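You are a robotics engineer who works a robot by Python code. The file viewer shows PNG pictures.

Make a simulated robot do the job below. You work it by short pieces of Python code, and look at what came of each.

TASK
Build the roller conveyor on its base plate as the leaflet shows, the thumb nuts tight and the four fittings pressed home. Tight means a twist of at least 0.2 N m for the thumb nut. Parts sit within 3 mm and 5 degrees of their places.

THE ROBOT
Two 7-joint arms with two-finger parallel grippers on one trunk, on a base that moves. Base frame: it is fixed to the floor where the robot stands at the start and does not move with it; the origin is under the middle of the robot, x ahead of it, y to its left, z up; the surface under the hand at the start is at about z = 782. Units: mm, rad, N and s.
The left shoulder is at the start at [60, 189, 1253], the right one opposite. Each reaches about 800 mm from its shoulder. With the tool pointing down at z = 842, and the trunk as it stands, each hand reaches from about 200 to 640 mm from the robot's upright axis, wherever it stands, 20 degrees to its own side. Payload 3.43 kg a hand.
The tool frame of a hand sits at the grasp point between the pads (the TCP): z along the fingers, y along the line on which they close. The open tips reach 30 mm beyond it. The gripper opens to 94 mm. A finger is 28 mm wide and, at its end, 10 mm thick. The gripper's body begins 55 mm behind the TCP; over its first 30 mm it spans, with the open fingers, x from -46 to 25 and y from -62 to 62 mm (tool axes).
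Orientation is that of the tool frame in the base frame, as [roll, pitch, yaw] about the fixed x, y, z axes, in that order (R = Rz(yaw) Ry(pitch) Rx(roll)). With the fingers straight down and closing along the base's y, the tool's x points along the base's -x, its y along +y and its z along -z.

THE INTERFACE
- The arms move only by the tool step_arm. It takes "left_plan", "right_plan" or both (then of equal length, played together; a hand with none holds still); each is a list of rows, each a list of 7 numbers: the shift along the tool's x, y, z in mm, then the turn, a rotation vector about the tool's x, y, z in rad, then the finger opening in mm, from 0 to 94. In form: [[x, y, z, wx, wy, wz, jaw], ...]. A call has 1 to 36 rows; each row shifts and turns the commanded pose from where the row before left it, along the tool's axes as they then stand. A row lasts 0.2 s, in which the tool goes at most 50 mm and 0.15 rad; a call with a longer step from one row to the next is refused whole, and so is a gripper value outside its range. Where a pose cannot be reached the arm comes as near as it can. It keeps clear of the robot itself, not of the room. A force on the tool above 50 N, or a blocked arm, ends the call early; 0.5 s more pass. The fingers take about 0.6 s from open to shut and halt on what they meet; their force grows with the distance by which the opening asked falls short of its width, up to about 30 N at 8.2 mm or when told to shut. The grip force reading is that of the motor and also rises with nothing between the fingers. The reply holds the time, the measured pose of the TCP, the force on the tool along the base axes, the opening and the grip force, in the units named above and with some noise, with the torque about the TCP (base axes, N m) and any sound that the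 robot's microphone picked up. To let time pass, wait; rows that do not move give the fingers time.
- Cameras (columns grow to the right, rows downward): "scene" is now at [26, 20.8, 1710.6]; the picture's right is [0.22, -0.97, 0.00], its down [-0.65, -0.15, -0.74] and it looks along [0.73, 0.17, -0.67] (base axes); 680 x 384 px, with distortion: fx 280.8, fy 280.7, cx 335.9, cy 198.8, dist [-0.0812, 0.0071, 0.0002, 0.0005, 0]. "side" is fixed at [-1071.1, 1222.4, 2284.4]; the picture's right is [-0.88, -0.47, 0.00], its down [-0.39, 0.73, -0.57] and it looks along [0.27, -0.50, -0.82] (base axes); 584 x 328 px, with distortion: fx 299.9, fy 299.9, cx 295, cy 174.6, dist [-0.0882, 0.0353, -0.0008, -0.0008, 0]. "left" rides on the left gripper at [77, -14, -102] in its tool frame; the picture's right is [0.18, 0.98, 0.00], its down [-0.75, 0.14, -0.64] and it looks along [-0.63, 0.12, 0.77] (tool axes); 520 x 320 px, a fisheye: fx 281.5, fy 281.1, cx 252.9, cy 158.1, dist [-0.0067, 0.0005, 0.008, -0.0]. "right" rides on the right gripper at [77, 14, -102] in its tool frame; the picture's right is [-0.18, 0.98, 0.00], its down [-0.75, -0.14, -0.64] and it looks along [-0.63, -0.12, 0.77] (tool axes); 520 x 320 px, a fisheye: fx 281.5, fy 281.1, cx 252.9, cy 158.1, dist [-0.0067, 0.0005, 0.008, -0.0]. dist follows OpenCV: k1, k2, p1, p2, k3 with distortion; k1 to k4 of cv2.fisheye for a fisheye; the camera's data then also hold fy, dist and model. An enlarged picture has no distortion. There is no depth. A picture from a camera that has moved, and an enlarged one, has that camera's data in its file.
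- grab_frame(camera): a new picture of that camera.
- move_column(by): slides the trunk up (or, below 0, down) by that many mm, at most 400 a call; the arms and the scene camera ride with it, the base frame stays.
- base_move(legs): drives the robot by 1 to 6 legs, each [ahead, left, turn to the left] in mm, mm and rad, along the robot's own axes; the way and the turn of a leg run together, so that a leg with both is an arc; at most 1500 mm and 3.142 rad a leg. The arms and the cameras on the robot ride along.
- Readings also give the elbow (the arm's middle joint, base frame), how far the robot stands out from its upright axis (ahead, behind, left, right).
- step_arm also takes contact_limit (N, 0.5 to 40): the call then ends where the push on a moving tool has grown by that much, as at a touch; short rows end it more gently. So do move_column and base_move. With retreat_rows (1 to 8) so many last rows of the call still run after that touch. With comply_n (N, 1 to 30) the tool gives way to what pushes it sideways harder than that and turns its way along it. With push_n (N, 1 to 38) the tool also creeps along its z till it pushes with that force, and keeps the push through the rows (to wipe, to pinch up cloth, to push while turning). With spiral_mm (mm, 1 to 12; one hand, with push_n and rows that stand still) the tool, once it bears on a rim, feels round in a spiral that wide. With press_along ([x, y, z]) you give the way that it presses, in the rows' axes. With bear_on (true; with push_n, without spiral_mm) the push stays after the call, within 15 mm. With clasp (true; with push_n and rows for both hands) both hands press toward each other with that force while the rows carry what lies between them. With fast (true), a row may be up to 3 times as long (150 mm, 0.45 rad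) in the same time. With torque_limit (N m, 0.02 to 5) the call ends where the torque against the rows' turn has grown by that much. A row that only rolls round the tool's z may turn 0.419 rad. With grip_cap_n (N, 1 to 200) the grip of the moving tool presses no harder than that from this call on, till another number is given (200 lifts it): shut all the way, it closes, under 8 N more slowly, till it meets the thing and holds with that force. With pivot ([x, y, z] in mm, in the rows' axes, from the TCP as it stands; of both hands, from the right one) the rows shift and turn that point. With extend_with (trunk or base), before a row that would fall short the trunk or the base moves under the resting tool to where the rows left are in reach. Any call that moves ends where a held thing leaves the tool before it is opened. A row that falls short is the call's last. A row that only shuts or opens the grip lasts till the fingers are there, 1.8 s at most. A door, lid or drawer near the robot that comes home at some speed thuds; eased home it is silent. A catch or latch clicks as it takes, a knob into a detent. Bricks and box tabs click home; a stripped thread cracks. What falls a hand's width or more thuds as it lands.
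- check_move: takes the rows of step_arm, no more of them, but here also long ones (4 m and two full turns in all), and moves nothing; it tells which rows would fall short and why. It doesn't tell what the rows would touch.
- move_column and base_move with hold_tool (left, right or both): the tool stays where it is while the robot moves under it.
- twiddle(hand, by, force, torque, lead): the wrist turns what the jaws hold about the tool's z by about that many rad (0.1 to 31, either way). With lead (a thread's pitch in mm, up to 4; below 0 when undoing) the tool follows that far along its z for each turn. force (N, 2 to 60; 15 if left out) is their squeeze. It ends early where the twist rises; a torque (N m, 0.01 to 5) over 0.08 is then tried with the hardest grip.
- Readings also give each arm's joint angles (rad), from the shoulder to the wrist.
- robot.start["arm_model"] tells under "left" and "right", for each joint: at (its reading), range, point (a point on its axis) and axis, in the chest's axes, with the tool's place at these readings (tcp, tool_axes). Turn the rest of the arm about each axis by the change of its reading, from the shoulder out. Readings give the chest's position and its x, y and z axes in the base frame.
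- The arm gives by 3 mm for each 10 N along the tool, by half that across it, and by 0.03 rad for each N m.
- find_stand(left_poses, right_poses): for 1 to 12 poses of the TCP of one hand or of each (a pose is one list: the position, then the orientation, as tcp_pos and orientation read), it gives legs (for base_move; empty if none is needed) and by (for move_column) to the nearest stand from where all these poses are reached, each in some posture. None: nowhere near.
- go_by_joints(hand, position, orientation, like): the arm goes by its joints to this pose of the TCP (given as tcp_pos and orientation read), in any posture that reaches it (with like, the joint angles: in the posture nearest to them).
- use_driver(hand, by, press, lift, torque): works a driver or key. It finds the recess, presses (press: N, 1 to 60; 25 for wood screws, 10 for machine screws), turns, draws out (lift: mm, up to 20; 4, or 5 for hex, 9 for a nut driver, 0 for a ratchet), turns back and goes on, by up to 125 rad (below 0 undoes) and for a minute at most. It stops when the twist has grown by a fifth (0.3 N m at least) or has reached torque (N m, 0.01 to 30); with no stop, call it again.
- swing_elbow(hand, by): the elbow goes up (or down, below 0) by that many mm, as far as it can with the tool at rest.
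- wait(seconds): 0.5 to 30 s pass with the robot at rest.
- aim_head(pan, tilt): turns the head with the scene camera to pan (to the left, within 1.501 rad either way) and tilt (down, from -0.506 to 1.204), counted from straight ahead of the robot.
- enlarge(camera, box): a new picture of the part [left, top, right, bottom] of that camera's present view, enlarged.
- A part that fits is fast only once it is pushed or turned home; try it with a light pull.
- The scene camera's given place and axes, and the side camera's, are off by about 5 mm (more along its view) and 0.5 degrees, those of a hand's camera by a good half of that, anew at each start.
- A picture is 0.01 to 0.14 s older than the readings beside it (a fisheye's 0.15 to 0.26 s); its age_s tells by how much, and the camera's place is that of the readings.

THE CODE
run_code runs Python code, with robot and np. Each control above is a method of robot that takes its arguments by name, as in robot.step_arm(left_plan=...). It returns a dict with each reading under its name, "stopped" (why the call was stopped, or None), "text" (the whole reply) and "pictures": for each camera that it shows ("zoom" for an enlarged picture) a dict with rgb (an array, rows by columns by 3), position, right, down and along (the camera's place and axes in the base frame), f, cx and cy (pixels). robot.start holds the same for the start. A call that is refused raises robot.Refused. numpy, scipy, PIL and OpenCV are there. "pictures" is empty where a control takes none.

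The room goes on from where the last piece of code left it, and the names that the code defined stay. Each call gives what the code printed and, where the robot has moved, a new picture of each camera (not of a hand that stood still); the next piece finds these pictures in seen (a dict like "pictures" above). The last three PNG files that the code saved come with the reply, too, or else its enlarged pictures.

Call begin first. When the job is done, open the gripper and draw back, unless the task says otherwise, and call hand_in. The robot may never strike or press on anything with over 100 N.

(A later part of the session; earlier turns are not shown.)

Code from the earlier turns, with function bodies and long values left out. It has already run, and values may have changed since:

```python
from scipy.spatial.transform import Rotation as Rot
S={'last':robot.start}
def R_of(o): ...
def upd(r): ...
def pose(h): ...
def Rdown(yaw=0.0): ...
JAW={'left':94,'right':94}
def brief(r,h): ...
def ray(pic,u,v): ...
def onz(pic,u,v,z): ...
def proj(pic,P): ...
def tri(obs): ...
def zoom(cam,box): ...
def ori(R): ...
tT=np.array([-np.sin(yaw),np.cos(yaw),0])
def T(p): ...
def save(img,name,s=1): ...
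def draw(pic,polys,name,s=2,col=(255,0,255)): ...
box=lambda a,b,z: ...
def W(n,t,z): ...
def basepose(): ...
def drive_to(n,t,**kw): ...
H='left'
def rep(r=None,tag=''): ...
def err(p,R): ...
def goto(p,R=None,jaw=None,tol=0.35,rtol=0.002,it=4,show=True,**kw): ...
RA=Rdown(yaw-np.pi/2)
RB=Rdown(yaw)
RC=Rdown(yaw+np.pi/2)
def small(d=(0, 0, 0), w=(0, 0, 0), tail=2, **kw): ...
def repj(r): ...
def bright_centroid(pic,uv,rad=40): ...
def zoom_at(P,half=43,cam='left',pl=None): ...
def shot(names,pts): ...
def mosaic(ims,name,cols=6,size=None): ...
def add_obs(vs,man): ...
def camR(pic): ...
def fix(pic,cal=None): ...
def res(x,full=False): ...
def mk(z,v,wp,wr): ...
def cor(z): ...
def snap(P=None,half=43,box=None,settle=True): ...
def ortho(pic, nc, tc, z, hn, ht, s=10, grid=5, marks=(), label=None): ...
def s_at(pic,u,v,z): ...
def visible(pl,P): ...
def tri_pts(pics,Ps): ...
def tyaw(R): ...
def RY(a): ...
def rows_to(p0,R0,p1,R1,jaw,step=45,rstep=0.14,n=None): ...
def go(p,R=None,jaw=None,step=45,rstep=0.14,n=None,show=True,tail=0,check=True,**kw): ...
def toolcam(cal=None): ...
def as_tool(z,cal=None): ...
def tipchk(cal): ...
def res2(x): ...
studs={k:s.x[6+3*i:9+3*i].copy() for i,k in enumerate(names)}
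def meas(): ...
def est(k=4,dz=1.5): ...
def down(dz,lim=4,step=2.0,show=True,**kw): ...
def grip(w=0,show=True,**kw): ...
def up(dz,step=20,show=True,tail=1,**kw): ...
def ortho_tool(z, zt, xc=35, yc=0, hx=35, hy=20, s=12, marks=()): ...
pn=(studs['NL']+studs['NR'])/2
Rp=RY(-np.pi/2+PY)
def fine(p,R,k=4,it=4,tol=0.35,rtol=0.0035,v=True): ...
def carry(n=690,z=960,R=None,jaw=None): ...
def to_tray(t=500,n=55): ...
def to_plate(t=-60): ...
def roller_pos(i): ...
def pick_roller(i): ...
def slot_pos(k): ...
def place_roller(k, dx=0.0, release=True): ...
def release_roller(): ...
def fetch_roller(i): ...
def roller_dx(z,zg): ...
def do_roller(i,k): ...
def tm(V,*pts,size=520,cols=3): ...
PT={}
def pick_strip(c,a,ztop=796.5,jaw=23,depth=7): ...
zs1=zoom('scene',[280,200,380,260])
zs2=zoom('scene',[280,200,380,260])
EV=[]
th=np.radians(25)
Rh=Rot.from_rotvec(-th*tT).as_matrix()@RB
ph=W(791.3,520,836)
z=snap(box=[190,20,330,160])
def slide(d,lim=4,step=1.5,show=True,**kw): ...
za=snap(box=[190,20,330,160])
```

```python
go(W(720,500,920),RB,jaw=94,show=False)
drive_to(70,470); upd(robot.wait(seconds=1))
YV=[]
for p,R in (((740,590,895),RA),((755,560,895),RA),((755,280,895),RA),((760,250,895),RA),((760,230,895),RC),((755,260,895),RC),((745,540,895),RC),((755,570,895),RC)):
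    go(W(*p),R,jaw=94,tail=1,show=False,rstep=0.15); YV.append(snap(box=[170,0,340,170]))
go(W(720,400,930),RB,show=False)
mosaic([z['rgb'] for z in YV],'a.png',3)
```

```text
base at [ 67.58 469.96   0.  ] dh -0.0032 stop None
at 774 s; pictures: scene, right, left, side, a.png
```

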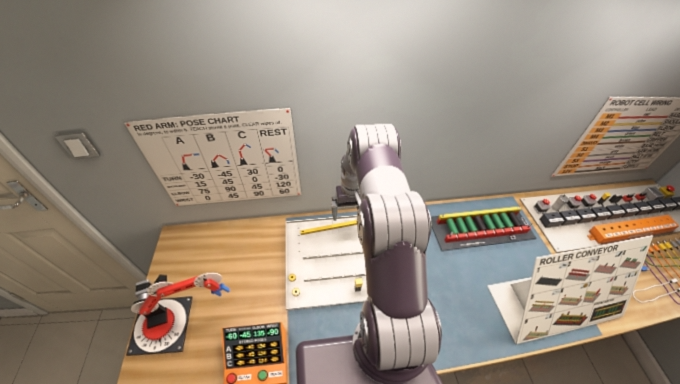

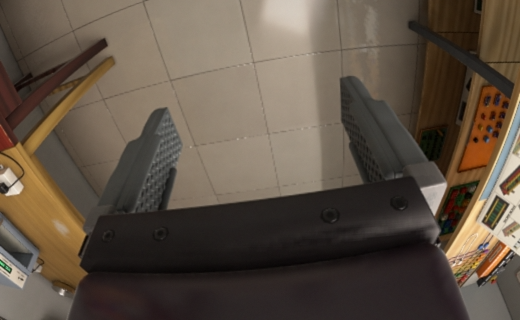

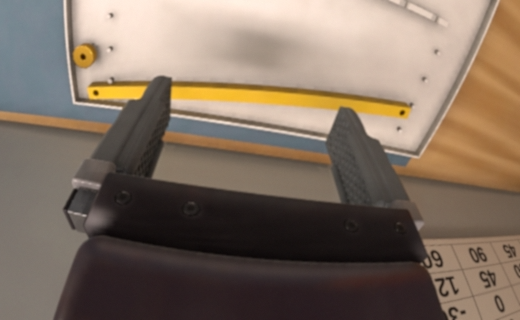

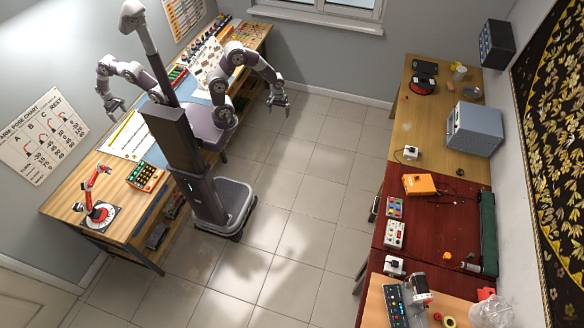

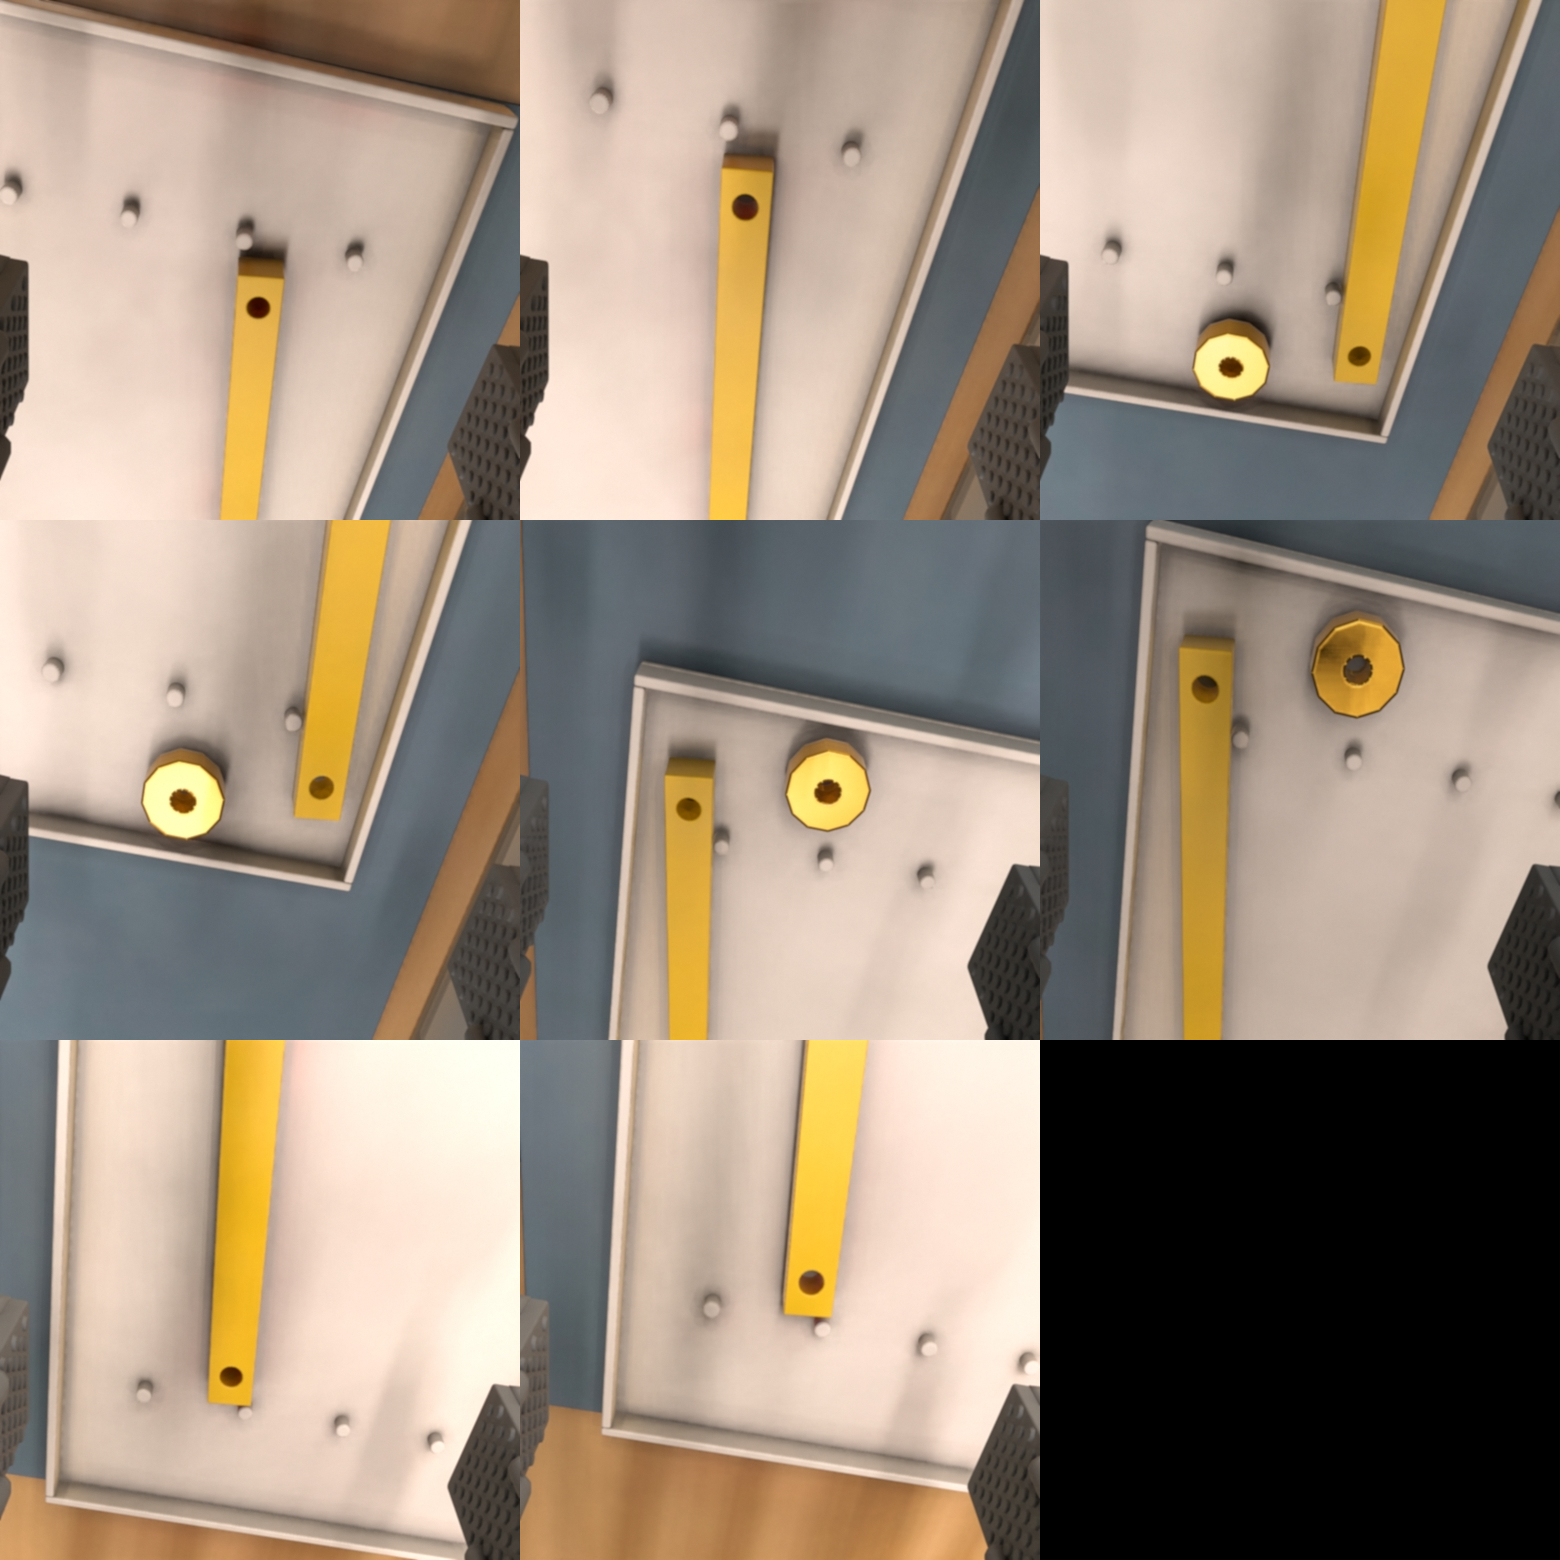

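```python
D={'YfL':tm(YV,(258,307.5),(745,207),(231,1376.5),(811.5,1282.5)),
'YfR':tm(YV,(1359,356),(321.5,787.5),(689,809),(1205,689)),
'nut1':tm(YV,(1231,367),(182.5,800.5),(828,791.5),(1358,669.5))}
for k,ob in D.items():
    P,e=tri(ob); PT[k]=T(P); print(k,T(P),e)
d=PT['YfL']-PT['YfR']; c=(PT['YfL']+PT['YfR'])/2; a=np.arctan2(-d[0],d[1]); print(c,np.linalg.norm(d[:2]),a)
if abs(np.linalg.norm(d[:2])-324)<1.2:
    pe,z0,z1=pick_strip(c[:2],a)
    off=(T(pe)-c)[:2]@(d[:2]/np.linalg.norm(d[:2])); print('TCP offset along strip',off)
    mosaic([ortho_tool(z0,23)[0],ortho_tool(z1,23)[0]],'a.png',2)
```

```text
YfL [746.18 569.51 795.6 ] [0.45, 0.52, 0.6, 0.69]
YfR [781.62 247.05 795.91] [0.42, 0.19, 0.54, 0.17]
nut1 [742.6  234.94 794.63] [0.55, 0.02, 0.46, 0.25]
[763.9  408.28 795.76] 324.40128795029995 0.10948311135940947
  fine err [-0.78 -2.69 -0.31] [-0.0007, 0.0006, -0.0026]
  fine err [ 0.59  0.88 -0.9 ] [-0.001, 0.0009, -0.0031]
  fine err [-0.84 -0.06 -0.84] [-0.0007, 0.0008, -0.0036]
down t 789.5 ntz [763.12 408.13 818.4 ] rpy [0.0016, 0.001, -1.4586] F [0.33 0.14 0.  ] M [-0.   -0.02 -0.01] w 23.0 gf 0.1 stop None
at [763.2  407.77 819.42] 0.1121 [0.27 0.23 0.25]
grip t 792.6 ntz [762.68 406.79 819.7 ] rpy [0.0006, 0.0, -1.4586] F [-0.05  0.31 -0.3 ] M [-0.09  0.02 -0.01] w 13.1 gf 29.7 stop None
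gripped [763.13 407.76 819.51]
up t 795.1 ntz [762.63 409.34 854.6 ] rpy [-0.0006, 0.0, -1.4596] F [ 0.49 -0.09  0.  ] M [0.02 0.01 0.02] w 13.1 gf 29.6 stop None
TCP offset along strip -0.42287858720278565
at 796 s; pictures: scene, left, side, a.png
```

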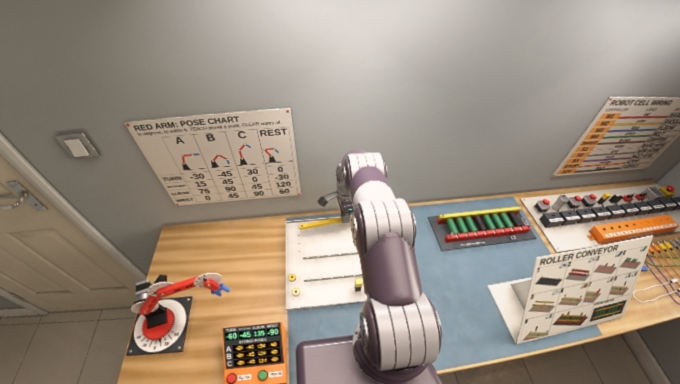

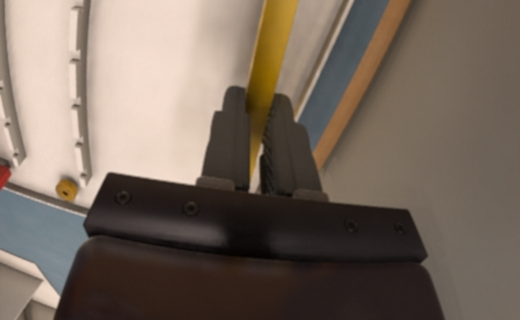

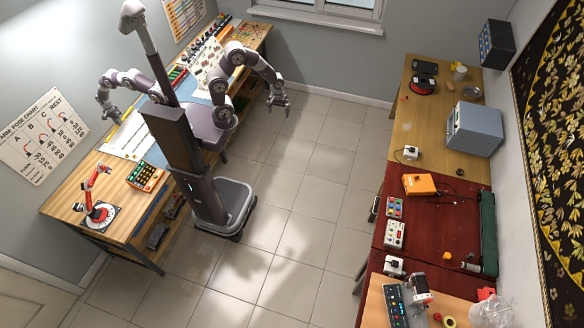

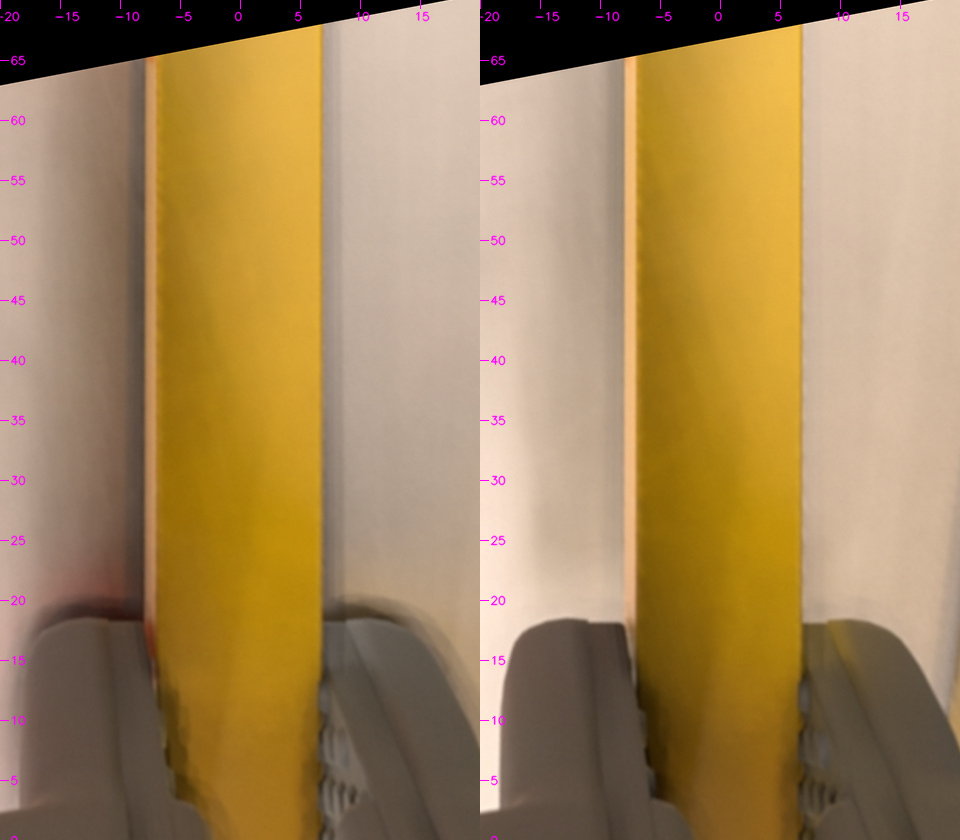

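```python
go(W(735,408,900),None,show=False)
carry(n=660,z=940,R=RA); to_plate()
pp=np.r_[pn[:2],882]-0.4*tT
go(pp+[0,0,20],Rp,tail=1,show=False); go(pp,Rp,tail=1,show=False)
fine(pp,Rp,k=5)
zs1=zoom('scene',[280,200,380,260])
r=down(13,lim=2.5,step=0.7)
zs2=zoom('scene',[280,200,380,260])
z1=snap(box=[200,0,330,130]); save(ortho_tool(z1,23)[0],'a.png')
save(np.vstack([zs1['rgb'],zs2['rgb']]),'b.png')
```

```text
base at [ 56.22 470.07   0.  ] dh 0.0018 stop None
base at [ 52.85 -64.88   0.  ] dh 0.0038 stop None
  fine err [ 2.1   0.66 -0.42] [0.0024, -0.0021, 0.0022]
  fine err [-0.14 -0.1   0.78] [0.002, -0.0019, 0.0017]
down t 814.8 ntz [ 646.73 -123.06  868.9 ] rpy [0.0006, -0.001, -1.5686] F [-0.1   0.02 -0.8 ] M [-0.03  0.05  0.04] w 13.1 gf 30.2 stop None
at 815 s; pictures: scene, right, left, side, a.png, b.png
```

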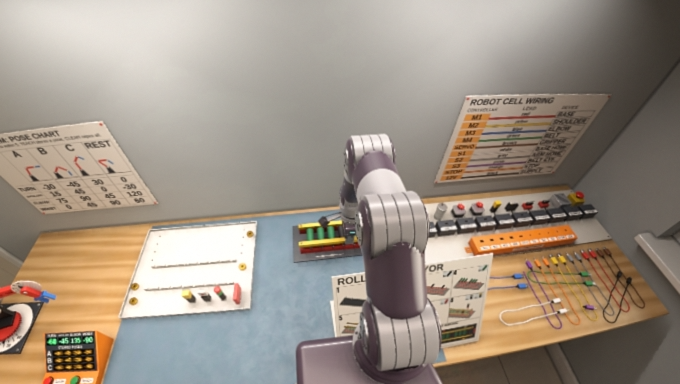

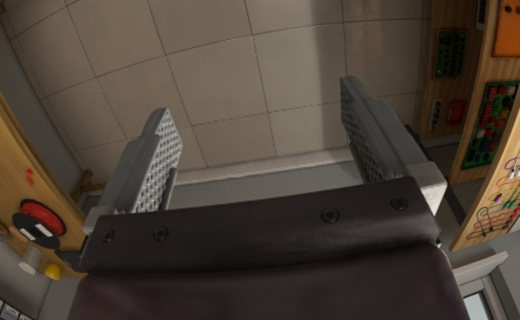

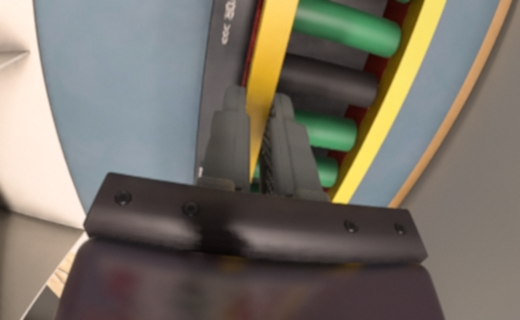

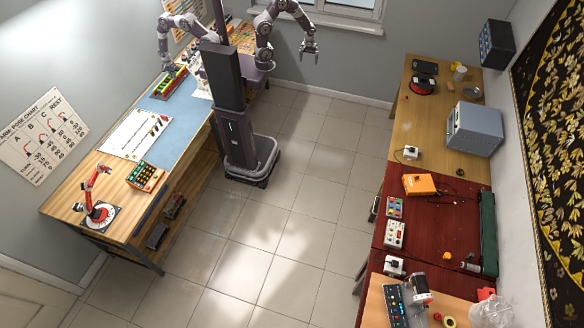

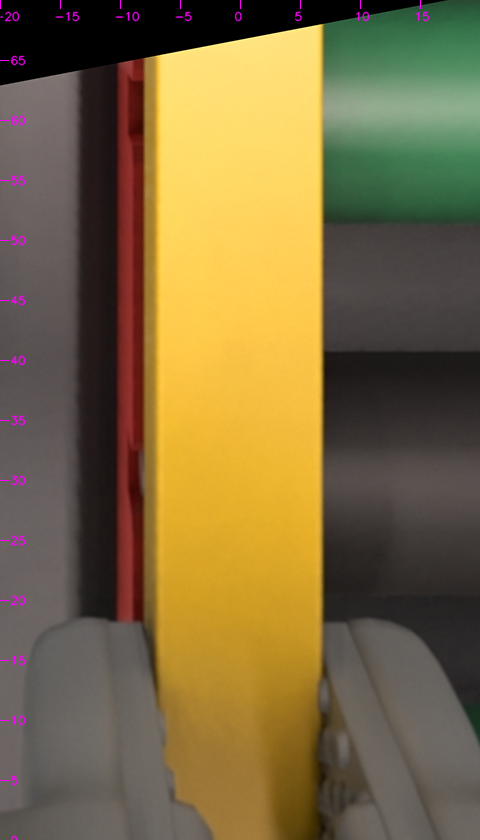

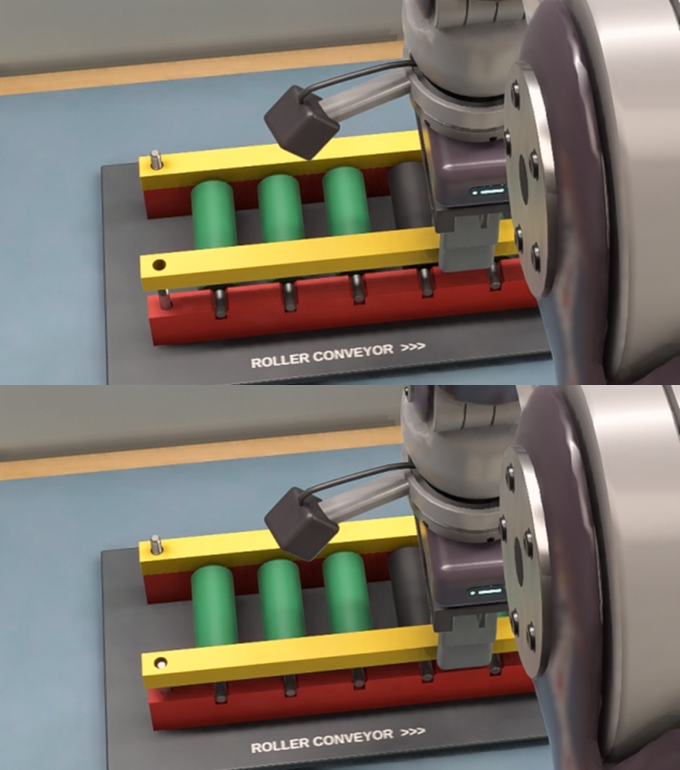

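```python
r=down(14.5,lim=2.5,step=0.8)
grip(24); up(30,step=10)
zs2=zoom('scene',[280,200,380,260])
EV=[]
for p,R in (((700,-270,915),RA),((690,-320,915),RC),((700,60,915),RA)):
    go(W(*p),R,jaw=94,tail=1,show=False,rstep=0.15); EV.append(snap(box=[160,0,350,190]))
mosaic([z['rgb'] for z in EV],'a.png',3)
save(zs2['rgb'],'b.png')
```

```text
down t 818.2 ntz [ 646.13 -123.56  861.4 ] rpy [-0.0006, -0.003, -1.5696] F [0.3  0.56 0.1 ] M [-0.01  0.03  0.02] w 13.1 gf 30.3 stop stopped in row 12 (left hand): the force on the tool changed by as much as was asked; the commanded pose now lies on the row's line, as far along as the tool got
grip t 819.0 ntz [ 647.43 -122.57  860.7 ] rpy [-0.0006, -0.003, -1.5696] F [ 0.05 -0.31 -0.1 ] M [ 0.04 -0.02 -0.01] w 24.3 gf 0.1 stop None
up t 820.2 ntz [ 648.55 -121.96  889.9 ] rpy [-0.0006, -0.003, -1.5696] F [ 0.05 -0.31  0.  ] M [-0.01 -0.02  0.03] w 24.3 gf 0.1 stop None
at 834 s; pictures: scene, left, side, a.png, b.png
```

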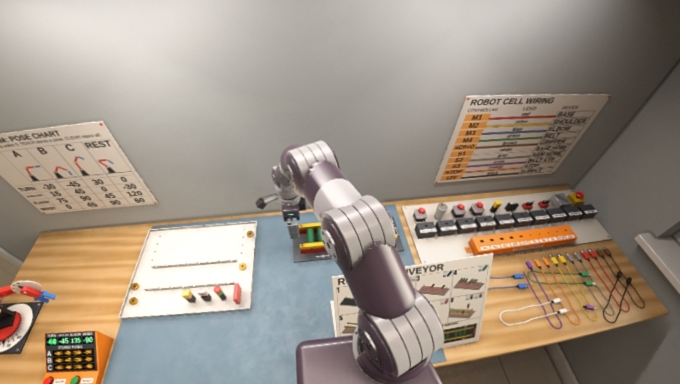

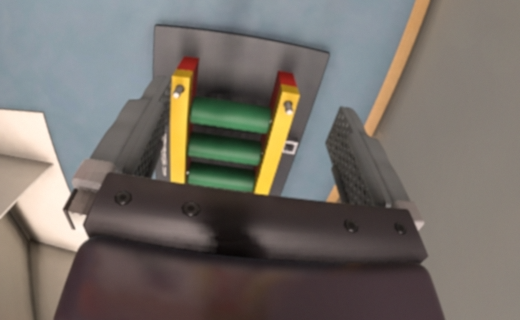

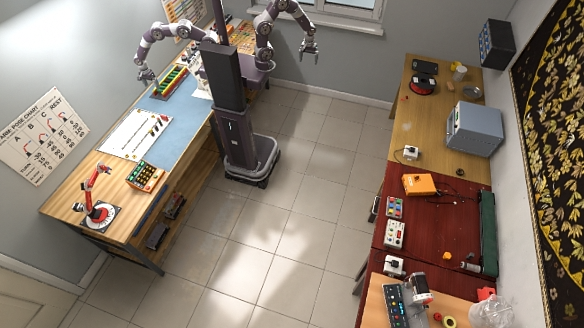

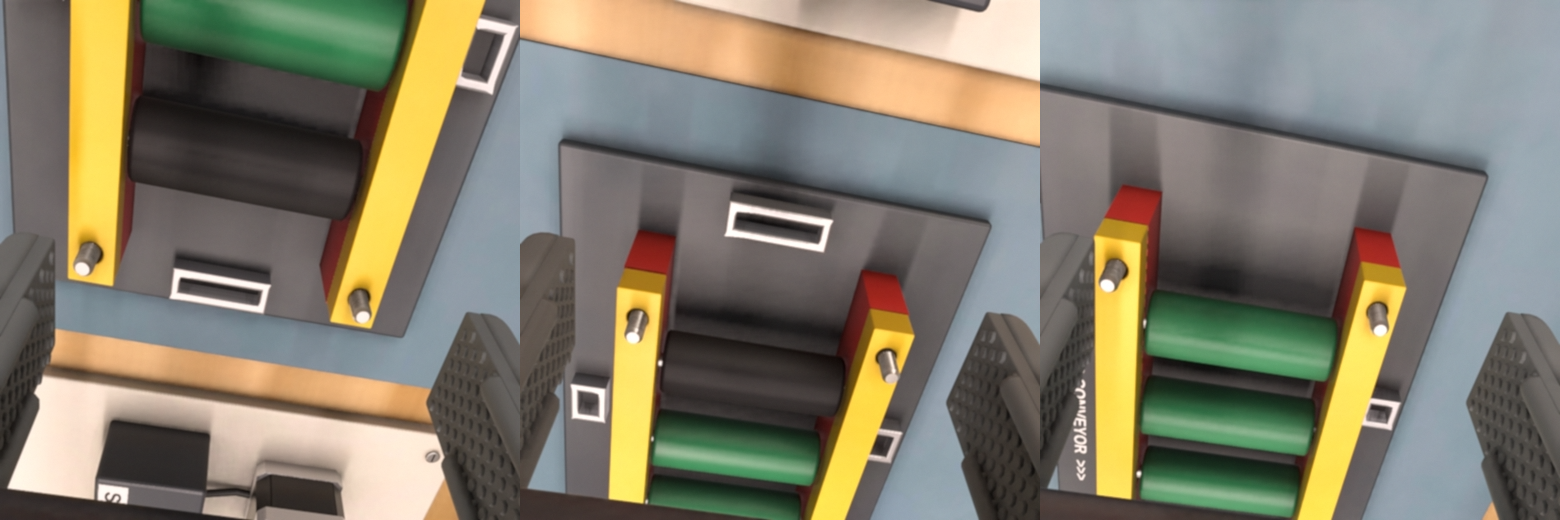

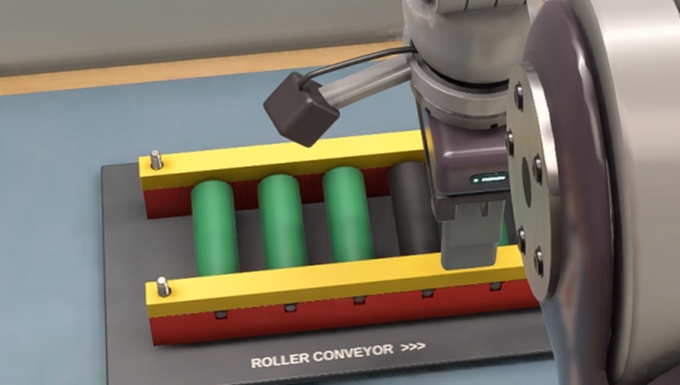

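```python
carry(n=640,z=930,R=RA); drive_to(54,190); upd(robot.wait(seconds=1))
NVs=[]
for p,R in (((615,270,890),RA),((608,250,890),RB),((600,230,890),RC)):
    go(W(*p),R,jaw=94,tail=1,show=False,rstep=0.15); NVs.append(snap(W(608.2,250.5,795.5)))
mosaic([ortho(z,608,250,795.5,20,20,s=13) for z in NVs],'a.png',3)
```

```text
base at [ 51.71 193.7    0.  ] dh 0.0028 stop None
at 848 s; pictures: scene, right, left, side, a.png
```

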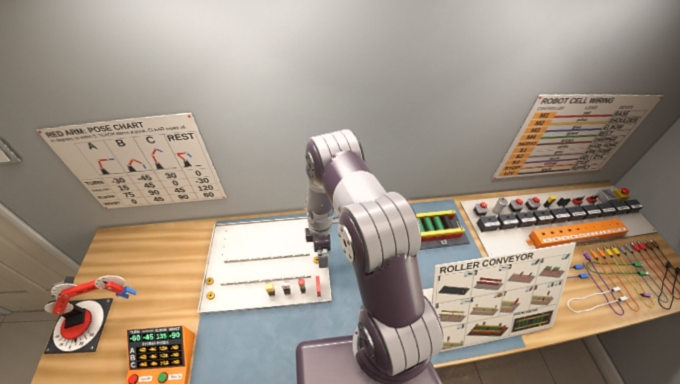

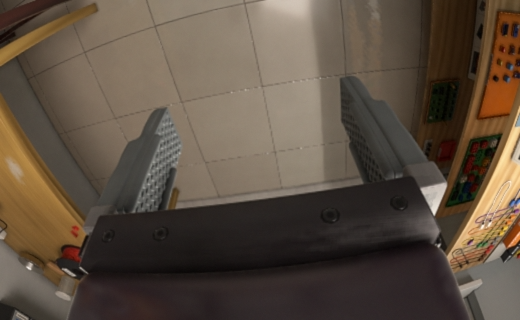

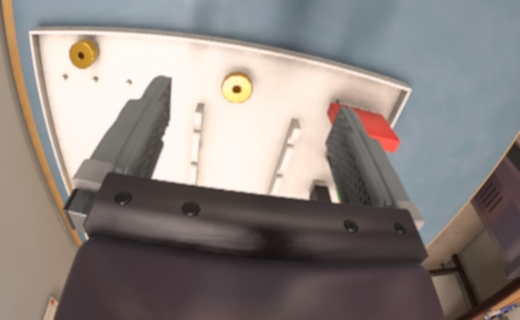

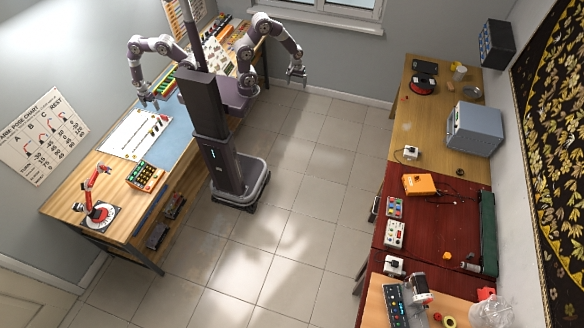

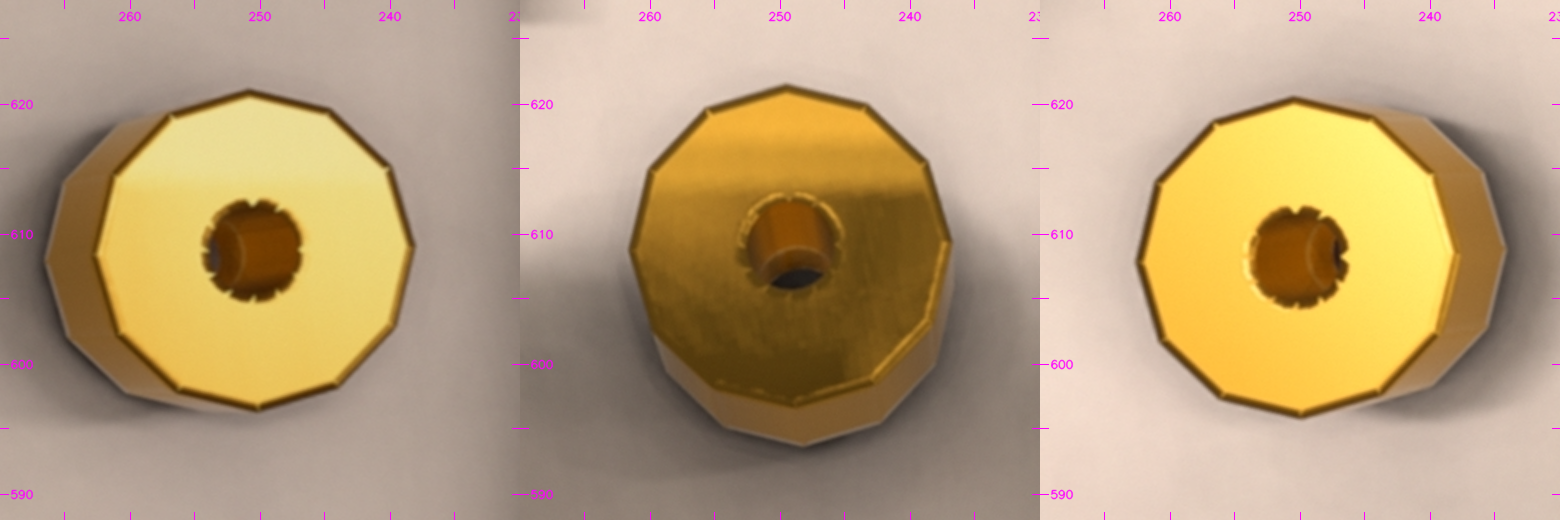

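```python
def pick_nut(c,a,ztop=795.5,depth=7):
    Rg=RY(a); pg=W(c[0],c[1],ztop+30+5)
    go(W(c[0],c[1],890),Rg,jaw=32,show=False,rstep=0.15); go(pg,Rg,tail=2,show=False)
    fine(pg,Rg,k=4,it=3,tol=0.45,rtol=0.005)
    r=down(5+depth,lim=3,step=1.0)
    if r['stopped']: return None
    grip(0); e2=meas(); print('gripped',T(e2[0]))
    up(12,step=3,show=False); up(24,step=12)
    z1=snap(box=[215,70,305,160])
    return e2[0],z1
def circ(x,y,r): return np.array([[x+r*np.cos(a),y+r*np.sin(a)] for a in np.linspace(0,2*np.pi,40)])
pe,zn=pick_nut((608.7,250.0),-np.pi/2-0.23)
zt_=pe[2]-795.5; print(zt_)
mosaic([zn['rgb'],ortho_tool(zn,zt_,xc=0,hx=16.25,hy=16.25,s=16,marks=[circ(0,0,3.8),circ(0,0,12.2)])[0]],'a.png',2)
```

```text
fine err [-0.09 -1.15 -1.16] [-0.0002, 0.0009, -0.0053]
  fine err [-0.32 -0.25 -0.12] [-0.0, 0.0006, -0.0054]
  fine err [-0.61  0.66 -0.57] [0.0015, -0.0009, 0.004]
down t 865.0 ntz [608.39 250.64 819.6 ] rpy [-0.0016, -0.003, -1.8046] F [ 0.67 -0.22  0.1 ] M [ 0.04  0.01 -0.01] w 32.1 gf 0.0 stop None
grip t 865.8 ntz [609.27 250.99 818.4 ] rpy [-0.0016, -0.002, -1.7976] F [-0.    1.12  0.1 ] M [ 0.02 -0.    0.03] w 23.9 gf 29.9 stop None
gripped [609.38 251.43 818.46]
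up t 867.8 ntz [608.65 248.66 853.8 ] rpy [-0.0016, -0.002, -1.7976] F [-0.95 -0.74 -0.3 ] M [-0.01  0.    0.03] w 23.9 gf 30.4 stop None
22.963020196910293
at 868 s; pictures: scene, left, side, a.png
```

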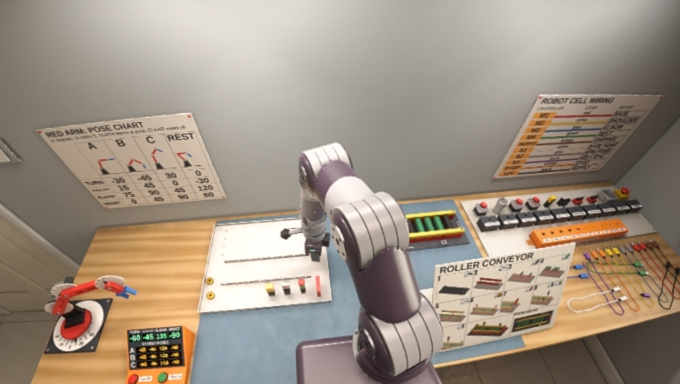

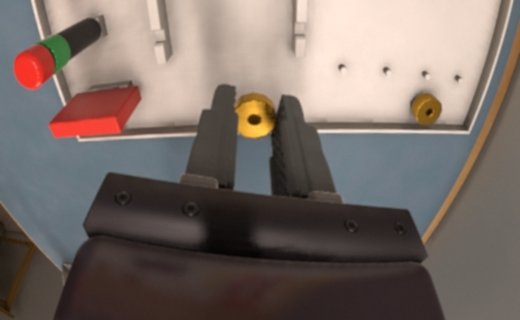

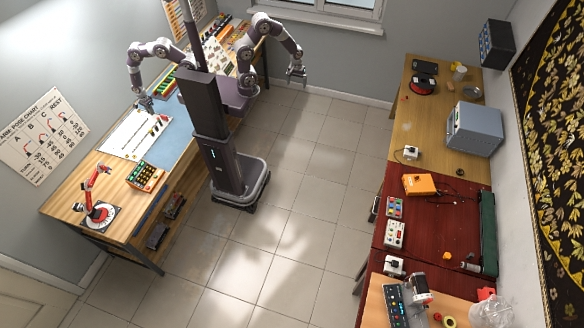

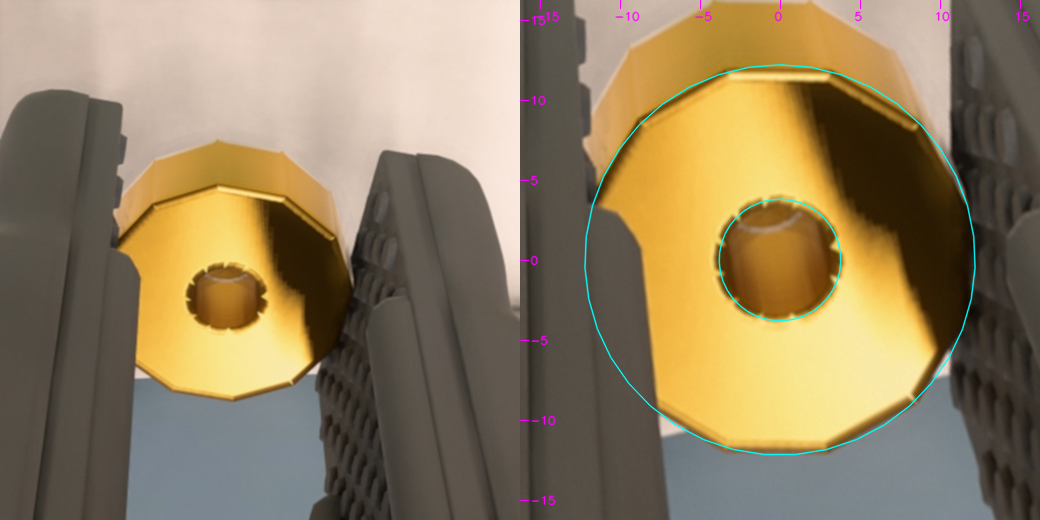

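```python
def set_nut(k,zt_,off=(0,0),a0=1.2,tb=None):
    P=T(studs[k]); Rn=RY(a0)
    o=Rn@np.array([off[0],off[1],0])
    pp=W(P[0],P[1],843.3+zt_+9+4)-o
    go(pp+[0,0,30],Rn,show=False,rstep=0.15); go(pp,Rn,tail=1,show=False)
    fine(pp,Rn,k=5,it=4,tol=0.3,rtol=0.004)
    r=down(10,lim=3,step=0.5)
    e=meas(); print('nut bottom z',e[0][2]-zt_-9,T(e[0]))
    return e
go(W(620,200,925),RB,show=False)
drive_to(54,120); upd(robot.wait(seconds=1))
e=set_nut('NL',zt_,(0.1,-0.15))
z1=snap(box=[205,60,315,170]); save(z1['rgb'],'a.png')
print(S['last']['text'])
```

```text
base at [ 54.62 118.91   0.  ] dh 0.0038 stop None
  fine err [-0.76 -1.1  -1.24] [-0.0003, 0.0002, -0.0042]
  fine err [ 0.86  0.43 -0.2 ] [-0.0003, 0.0006, -0.0042]
  fine err [-0.52 -0.34 -0.75] [-0.001, -0.0001, -0.004]
  fine err [ 0.43 -0.44 -0.45] [-0.0003, -0.001, 0.0031]
down t 891.0 ntz [646.86  39.19 878.9 ] rpy [0.0006, 0.001, 1.1956] F [ 0.89 -0.16 -1.3 ] M [-0.04 -0.07 -0.02] w 23.9 gf 29.5 stop stopped in row 5 (left hand): the force on the tool changed by as much as was asked; the commanded pose now lies on the row's line, as far along as the tool got
nut bottom z 846.9668546283494 [646.45  39.77 878.93]
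t: 891.6
left_tcp_pos: [629.7, 153.1, 879.0]
left_orientation: [3.141, -0.001, -1.768]
left_force: [1.1, -1.2, -0.5]
left_mean force: [0.81, -0.86, -1.66]
left_torque: [-0.06, -0.06, -0.04]
left_gripper_width: 23.9
left_grasp_force: 30.1
left_joint angles: [1.52, 0.798, 0.621, 1.368, 0.002, 0.353, 1.243]
left_elbow: [504.2, 140.0, 1325.4]
right_tcp_pos: [-337.0, -191.4, 1099.6]
right_orientation: [3.142, 0.002, 1.748]
right_force: [-0.1, -0.1, -0.3]
right_mean force: [0.11, 0.06, -0.53]
right_torque: [0.01, 0.02, -0.01]
right_gripper_width: 93.8
right_grasp_force: 0.1
right_joint angles: [0.887, 0.035, 0.485, 2.004, 0.003, 0.618, -0.89]
right_elbow: [-217.4, -49.8, 1507.4]
trunk travel left (down, up): [-798.0, 192.0]
robot x, y, heading: [32.6, 126.8, -1.389]
stands out: [303.0, 263.0, 645.0, 482.0]
chest position: [33.1, 127.8, 1225.6]
chest axes: [[0.1765, -0.9843, -0.0002], [0.9843, 0.1765, -0.001], [0.001, 0.0, 1.0]]
head pan, tilt: [1.45, 0.85]
at 892 s; pictures: scene, right, left, side, a.png
```

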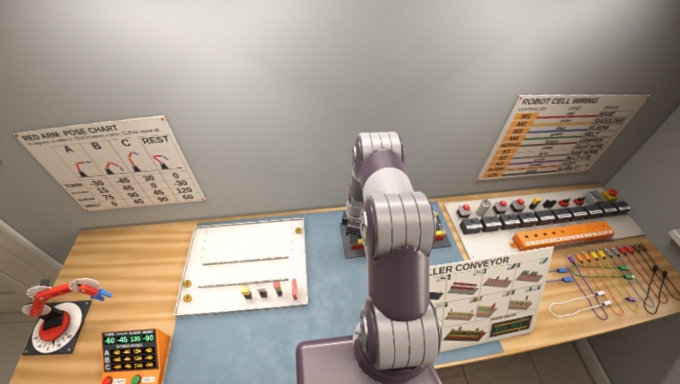

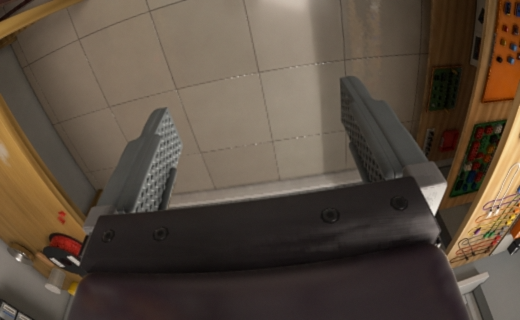

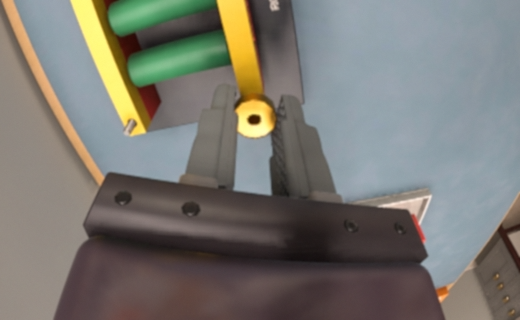

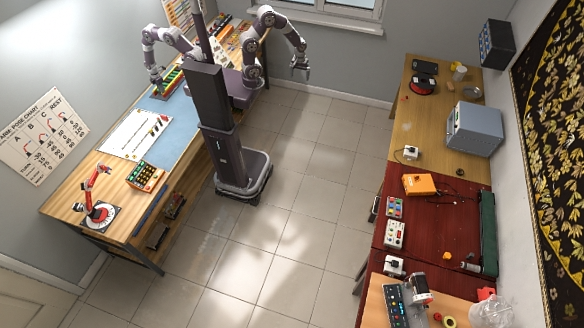

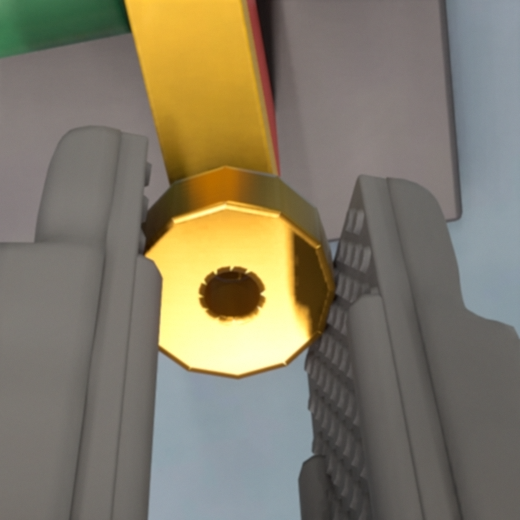

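```python
def mf(tag='',sec=0.8):
    r=upd(robot.wait(seconds=sec)); p=meas()[0]
    print(tag,'p',T(p),'meanF',T(np.array(r['left_mean force'])),'M',T(np.array(r['left_torque']))); return T(np.array(r['left_mean force']))
mf('start')
small((0,0,-0.7)); mf('down .7')
small((0,0,-0.7)); mf('down 1.4')
small((0.7,0,0)); mf('+n')
small((-1.4,0,0)); mf('-n')
small((0.7,0,0)); mf('back')
```

```text
start p [646.44  39.77 879.03] meanF [ 0.9  -0.89 -0.69] M [-0.02 -0.03  0.05]
down .7 p [646.47  39.9  878.43] meanF [ 0.24 -2.8   0.58] M [-0.09 -0.03 -0.01]
down 1.4 p [646.03  40.32 877.61] meanF [ 0.51 -2.97  0.51] M [-0.07 -0.04 -0.02]
+n p [647.16  40.53 877.53] meanF [-1.03 -2.55 -0.38] M [-0.08  0.07  0.01]
-n p [647.11  40.55 877.54] meanF [ 0.35 -2.83 -0.47] M [-0.09 -0.    0.  ]
back p [647.05  40.54 877.52] meanF [ 0.4  -3.13 -0.29] M [-0.11  0.01 -0.01]
at 900 s; pictures: scene, side
```

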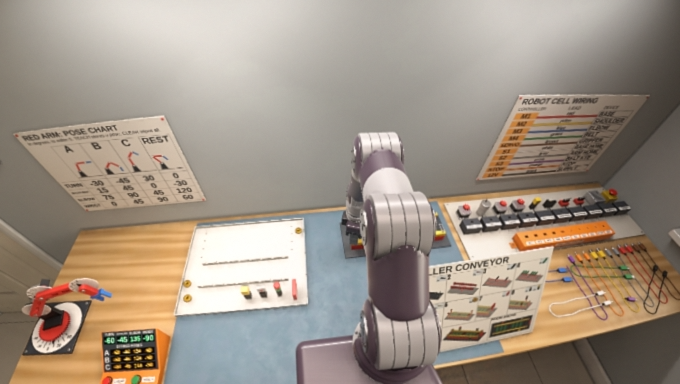

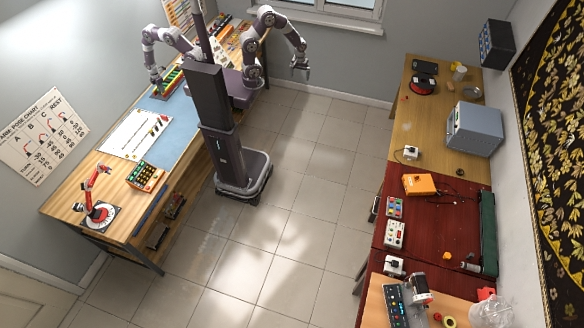

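```python
small((0,-0.5,0)); mf('-t')
r=down(6,lim=4,step=0.4); mf('after')
z1=snap(box=[205,60,315,170]); save(z1['rgb'],'a.png')
```

```text
-t p [645.5   40.22 877.8 ] meanF [ 0.19 -0.82 -0.38] M [ 0.02 -0.01  0.  ]
down t 904.9 ntz [645.52  39.63 870.5 ] rpy [0.0006, 0.001, 1.1956] F [ 0.25 -0.86  1.5 ] M [-0.03 -0.    0.02] w 23.9 gf 30.3 stop stopped in row 15 (left hand): the force on the tool changed by as much as was asked; the commanded pose now lies on the row's line, as far along as the tool got
after p [646.47  39.51 871.73] meanF [ 1.04 -1.12  1.12] M [-0.02  0.   -0.01]
at 906 s; pictures: scene, left, side, a.png
```

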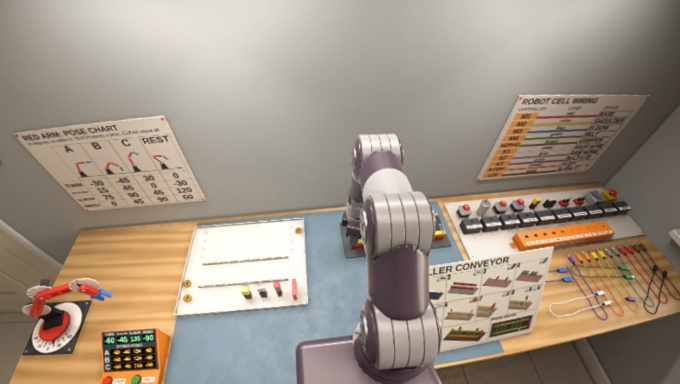

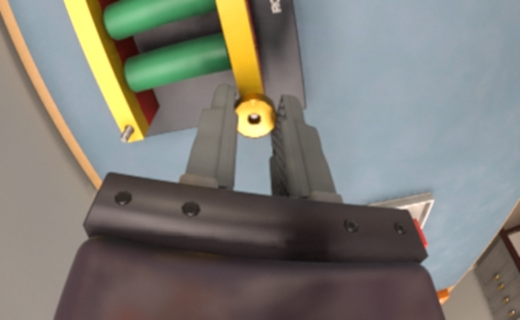

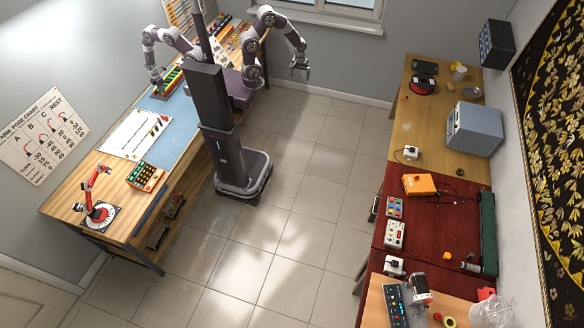

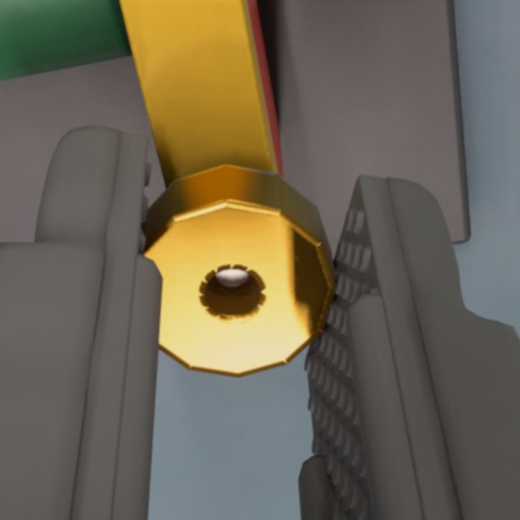

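```python
def roll(a,n=None,**kw):
    n=n or int(np.ceil(abs(a)/0.2))
    r=upd(robot.step_arm(left_plan=[[0,0,0,0,0,a/n,JAW[H]]]*n,**kw)); rep(r,'roll'); return r
def extra(r):
    l=r['text'].split('\n')
    return [x for x in l if not any(x.startswith(k) for k in ('t:','left_','right_','left joints','right joints','trunk travel','robot x','stands out','chest ','head pan'))]
r=roll(3.0,push_n=3); print(extra(r)); mf('turned')
z2=snap(box=[205,60,315,170]); mosaic([z1['rgb'],z2['rgb']],'a.png',2)
```

```text
roll t 909.7 ntz [645.6   40.12 870.  ] rpy [0.0036, 0.003, -1.8036] F [0.84 0.15 2.3 ] M [ 0.05 -0.01  0.03] w 23.9 gf 30.7 stop None
[]
turned p [645.42  39.74 870.78] meanF [ 1.28 -0.88  2.6 ] M [-0.    0.03 -0.05]
at 911 s; pictures: scene, left, side, a.png
```

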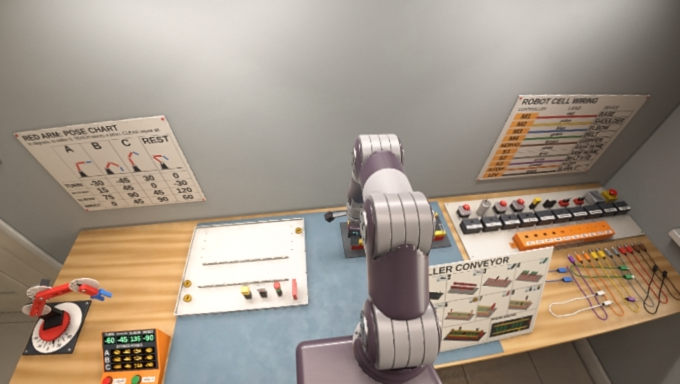

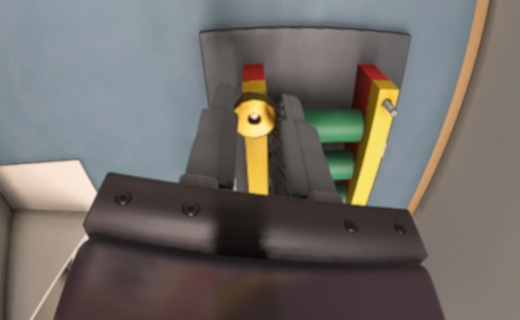

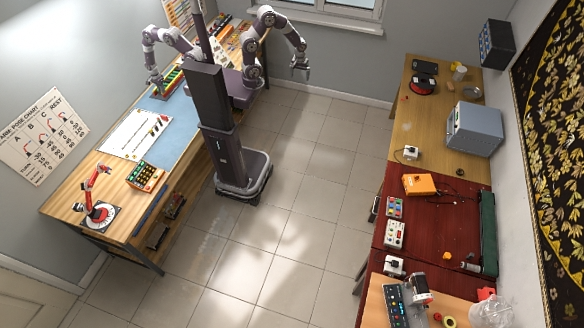

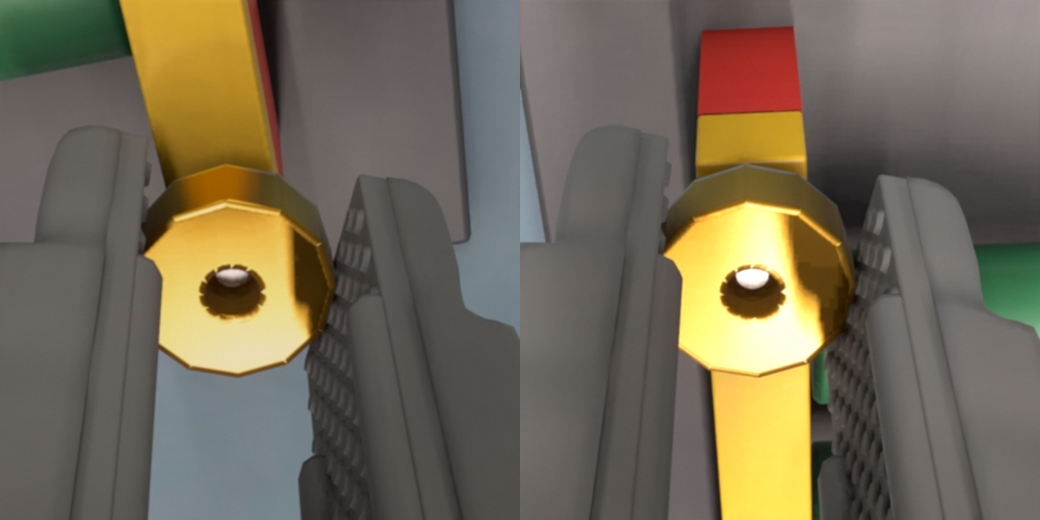

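```python
grip(32); roll(-2.618)
p_before=meas()[0]
r=upd(robot.twiddle(hand='left',by=12.57,force=15,lead=1.0,torque=0.3)); rep(r,'tw'); print(extra(r), r['left_joint angles'])
z3=snap(box=[205,60,315,170]); print(T(p_before),T(meas()[0])); mosaic([z2['rgb'],z3['rgb']],'a.png',2)
```

```text
grip t 911.6 ntz [646.03  39.64 870.9 ] rpy [0.0026, 0.003, -1.8016] F [-0.08  0.12  0.1 ] M [ 0.01 -0.    0.01] w 31.8 gf 0.0 stop None
roll t 914.9 ntz [645.74  39.18 870.8 ] rpy [-0.0026, -0.001, 0.8186] F [0.21 0.06 0.2 ] M [ 0.01  0.01 -0.01] w 31.8 gf 0.1 stop None
tw t 952.4 ntz [645.92  40.17 867.3 ] rpy [-0.0006, -0.007, -2.3366] F [ 0.   0.  -0.1] M [-0.02  0.    0.02] w 36.8 gf 0.1 stop None
['fingers rolled: 12.566', 'strokes: 5'] [1.524, 0.827, 0.632, 1.332, 0.017, 0.354, -2.306]
[646.05  39.44 870.13] [645.28  40.75 867.69]
at 953 s; pictures: scene, left, side, a.png
```

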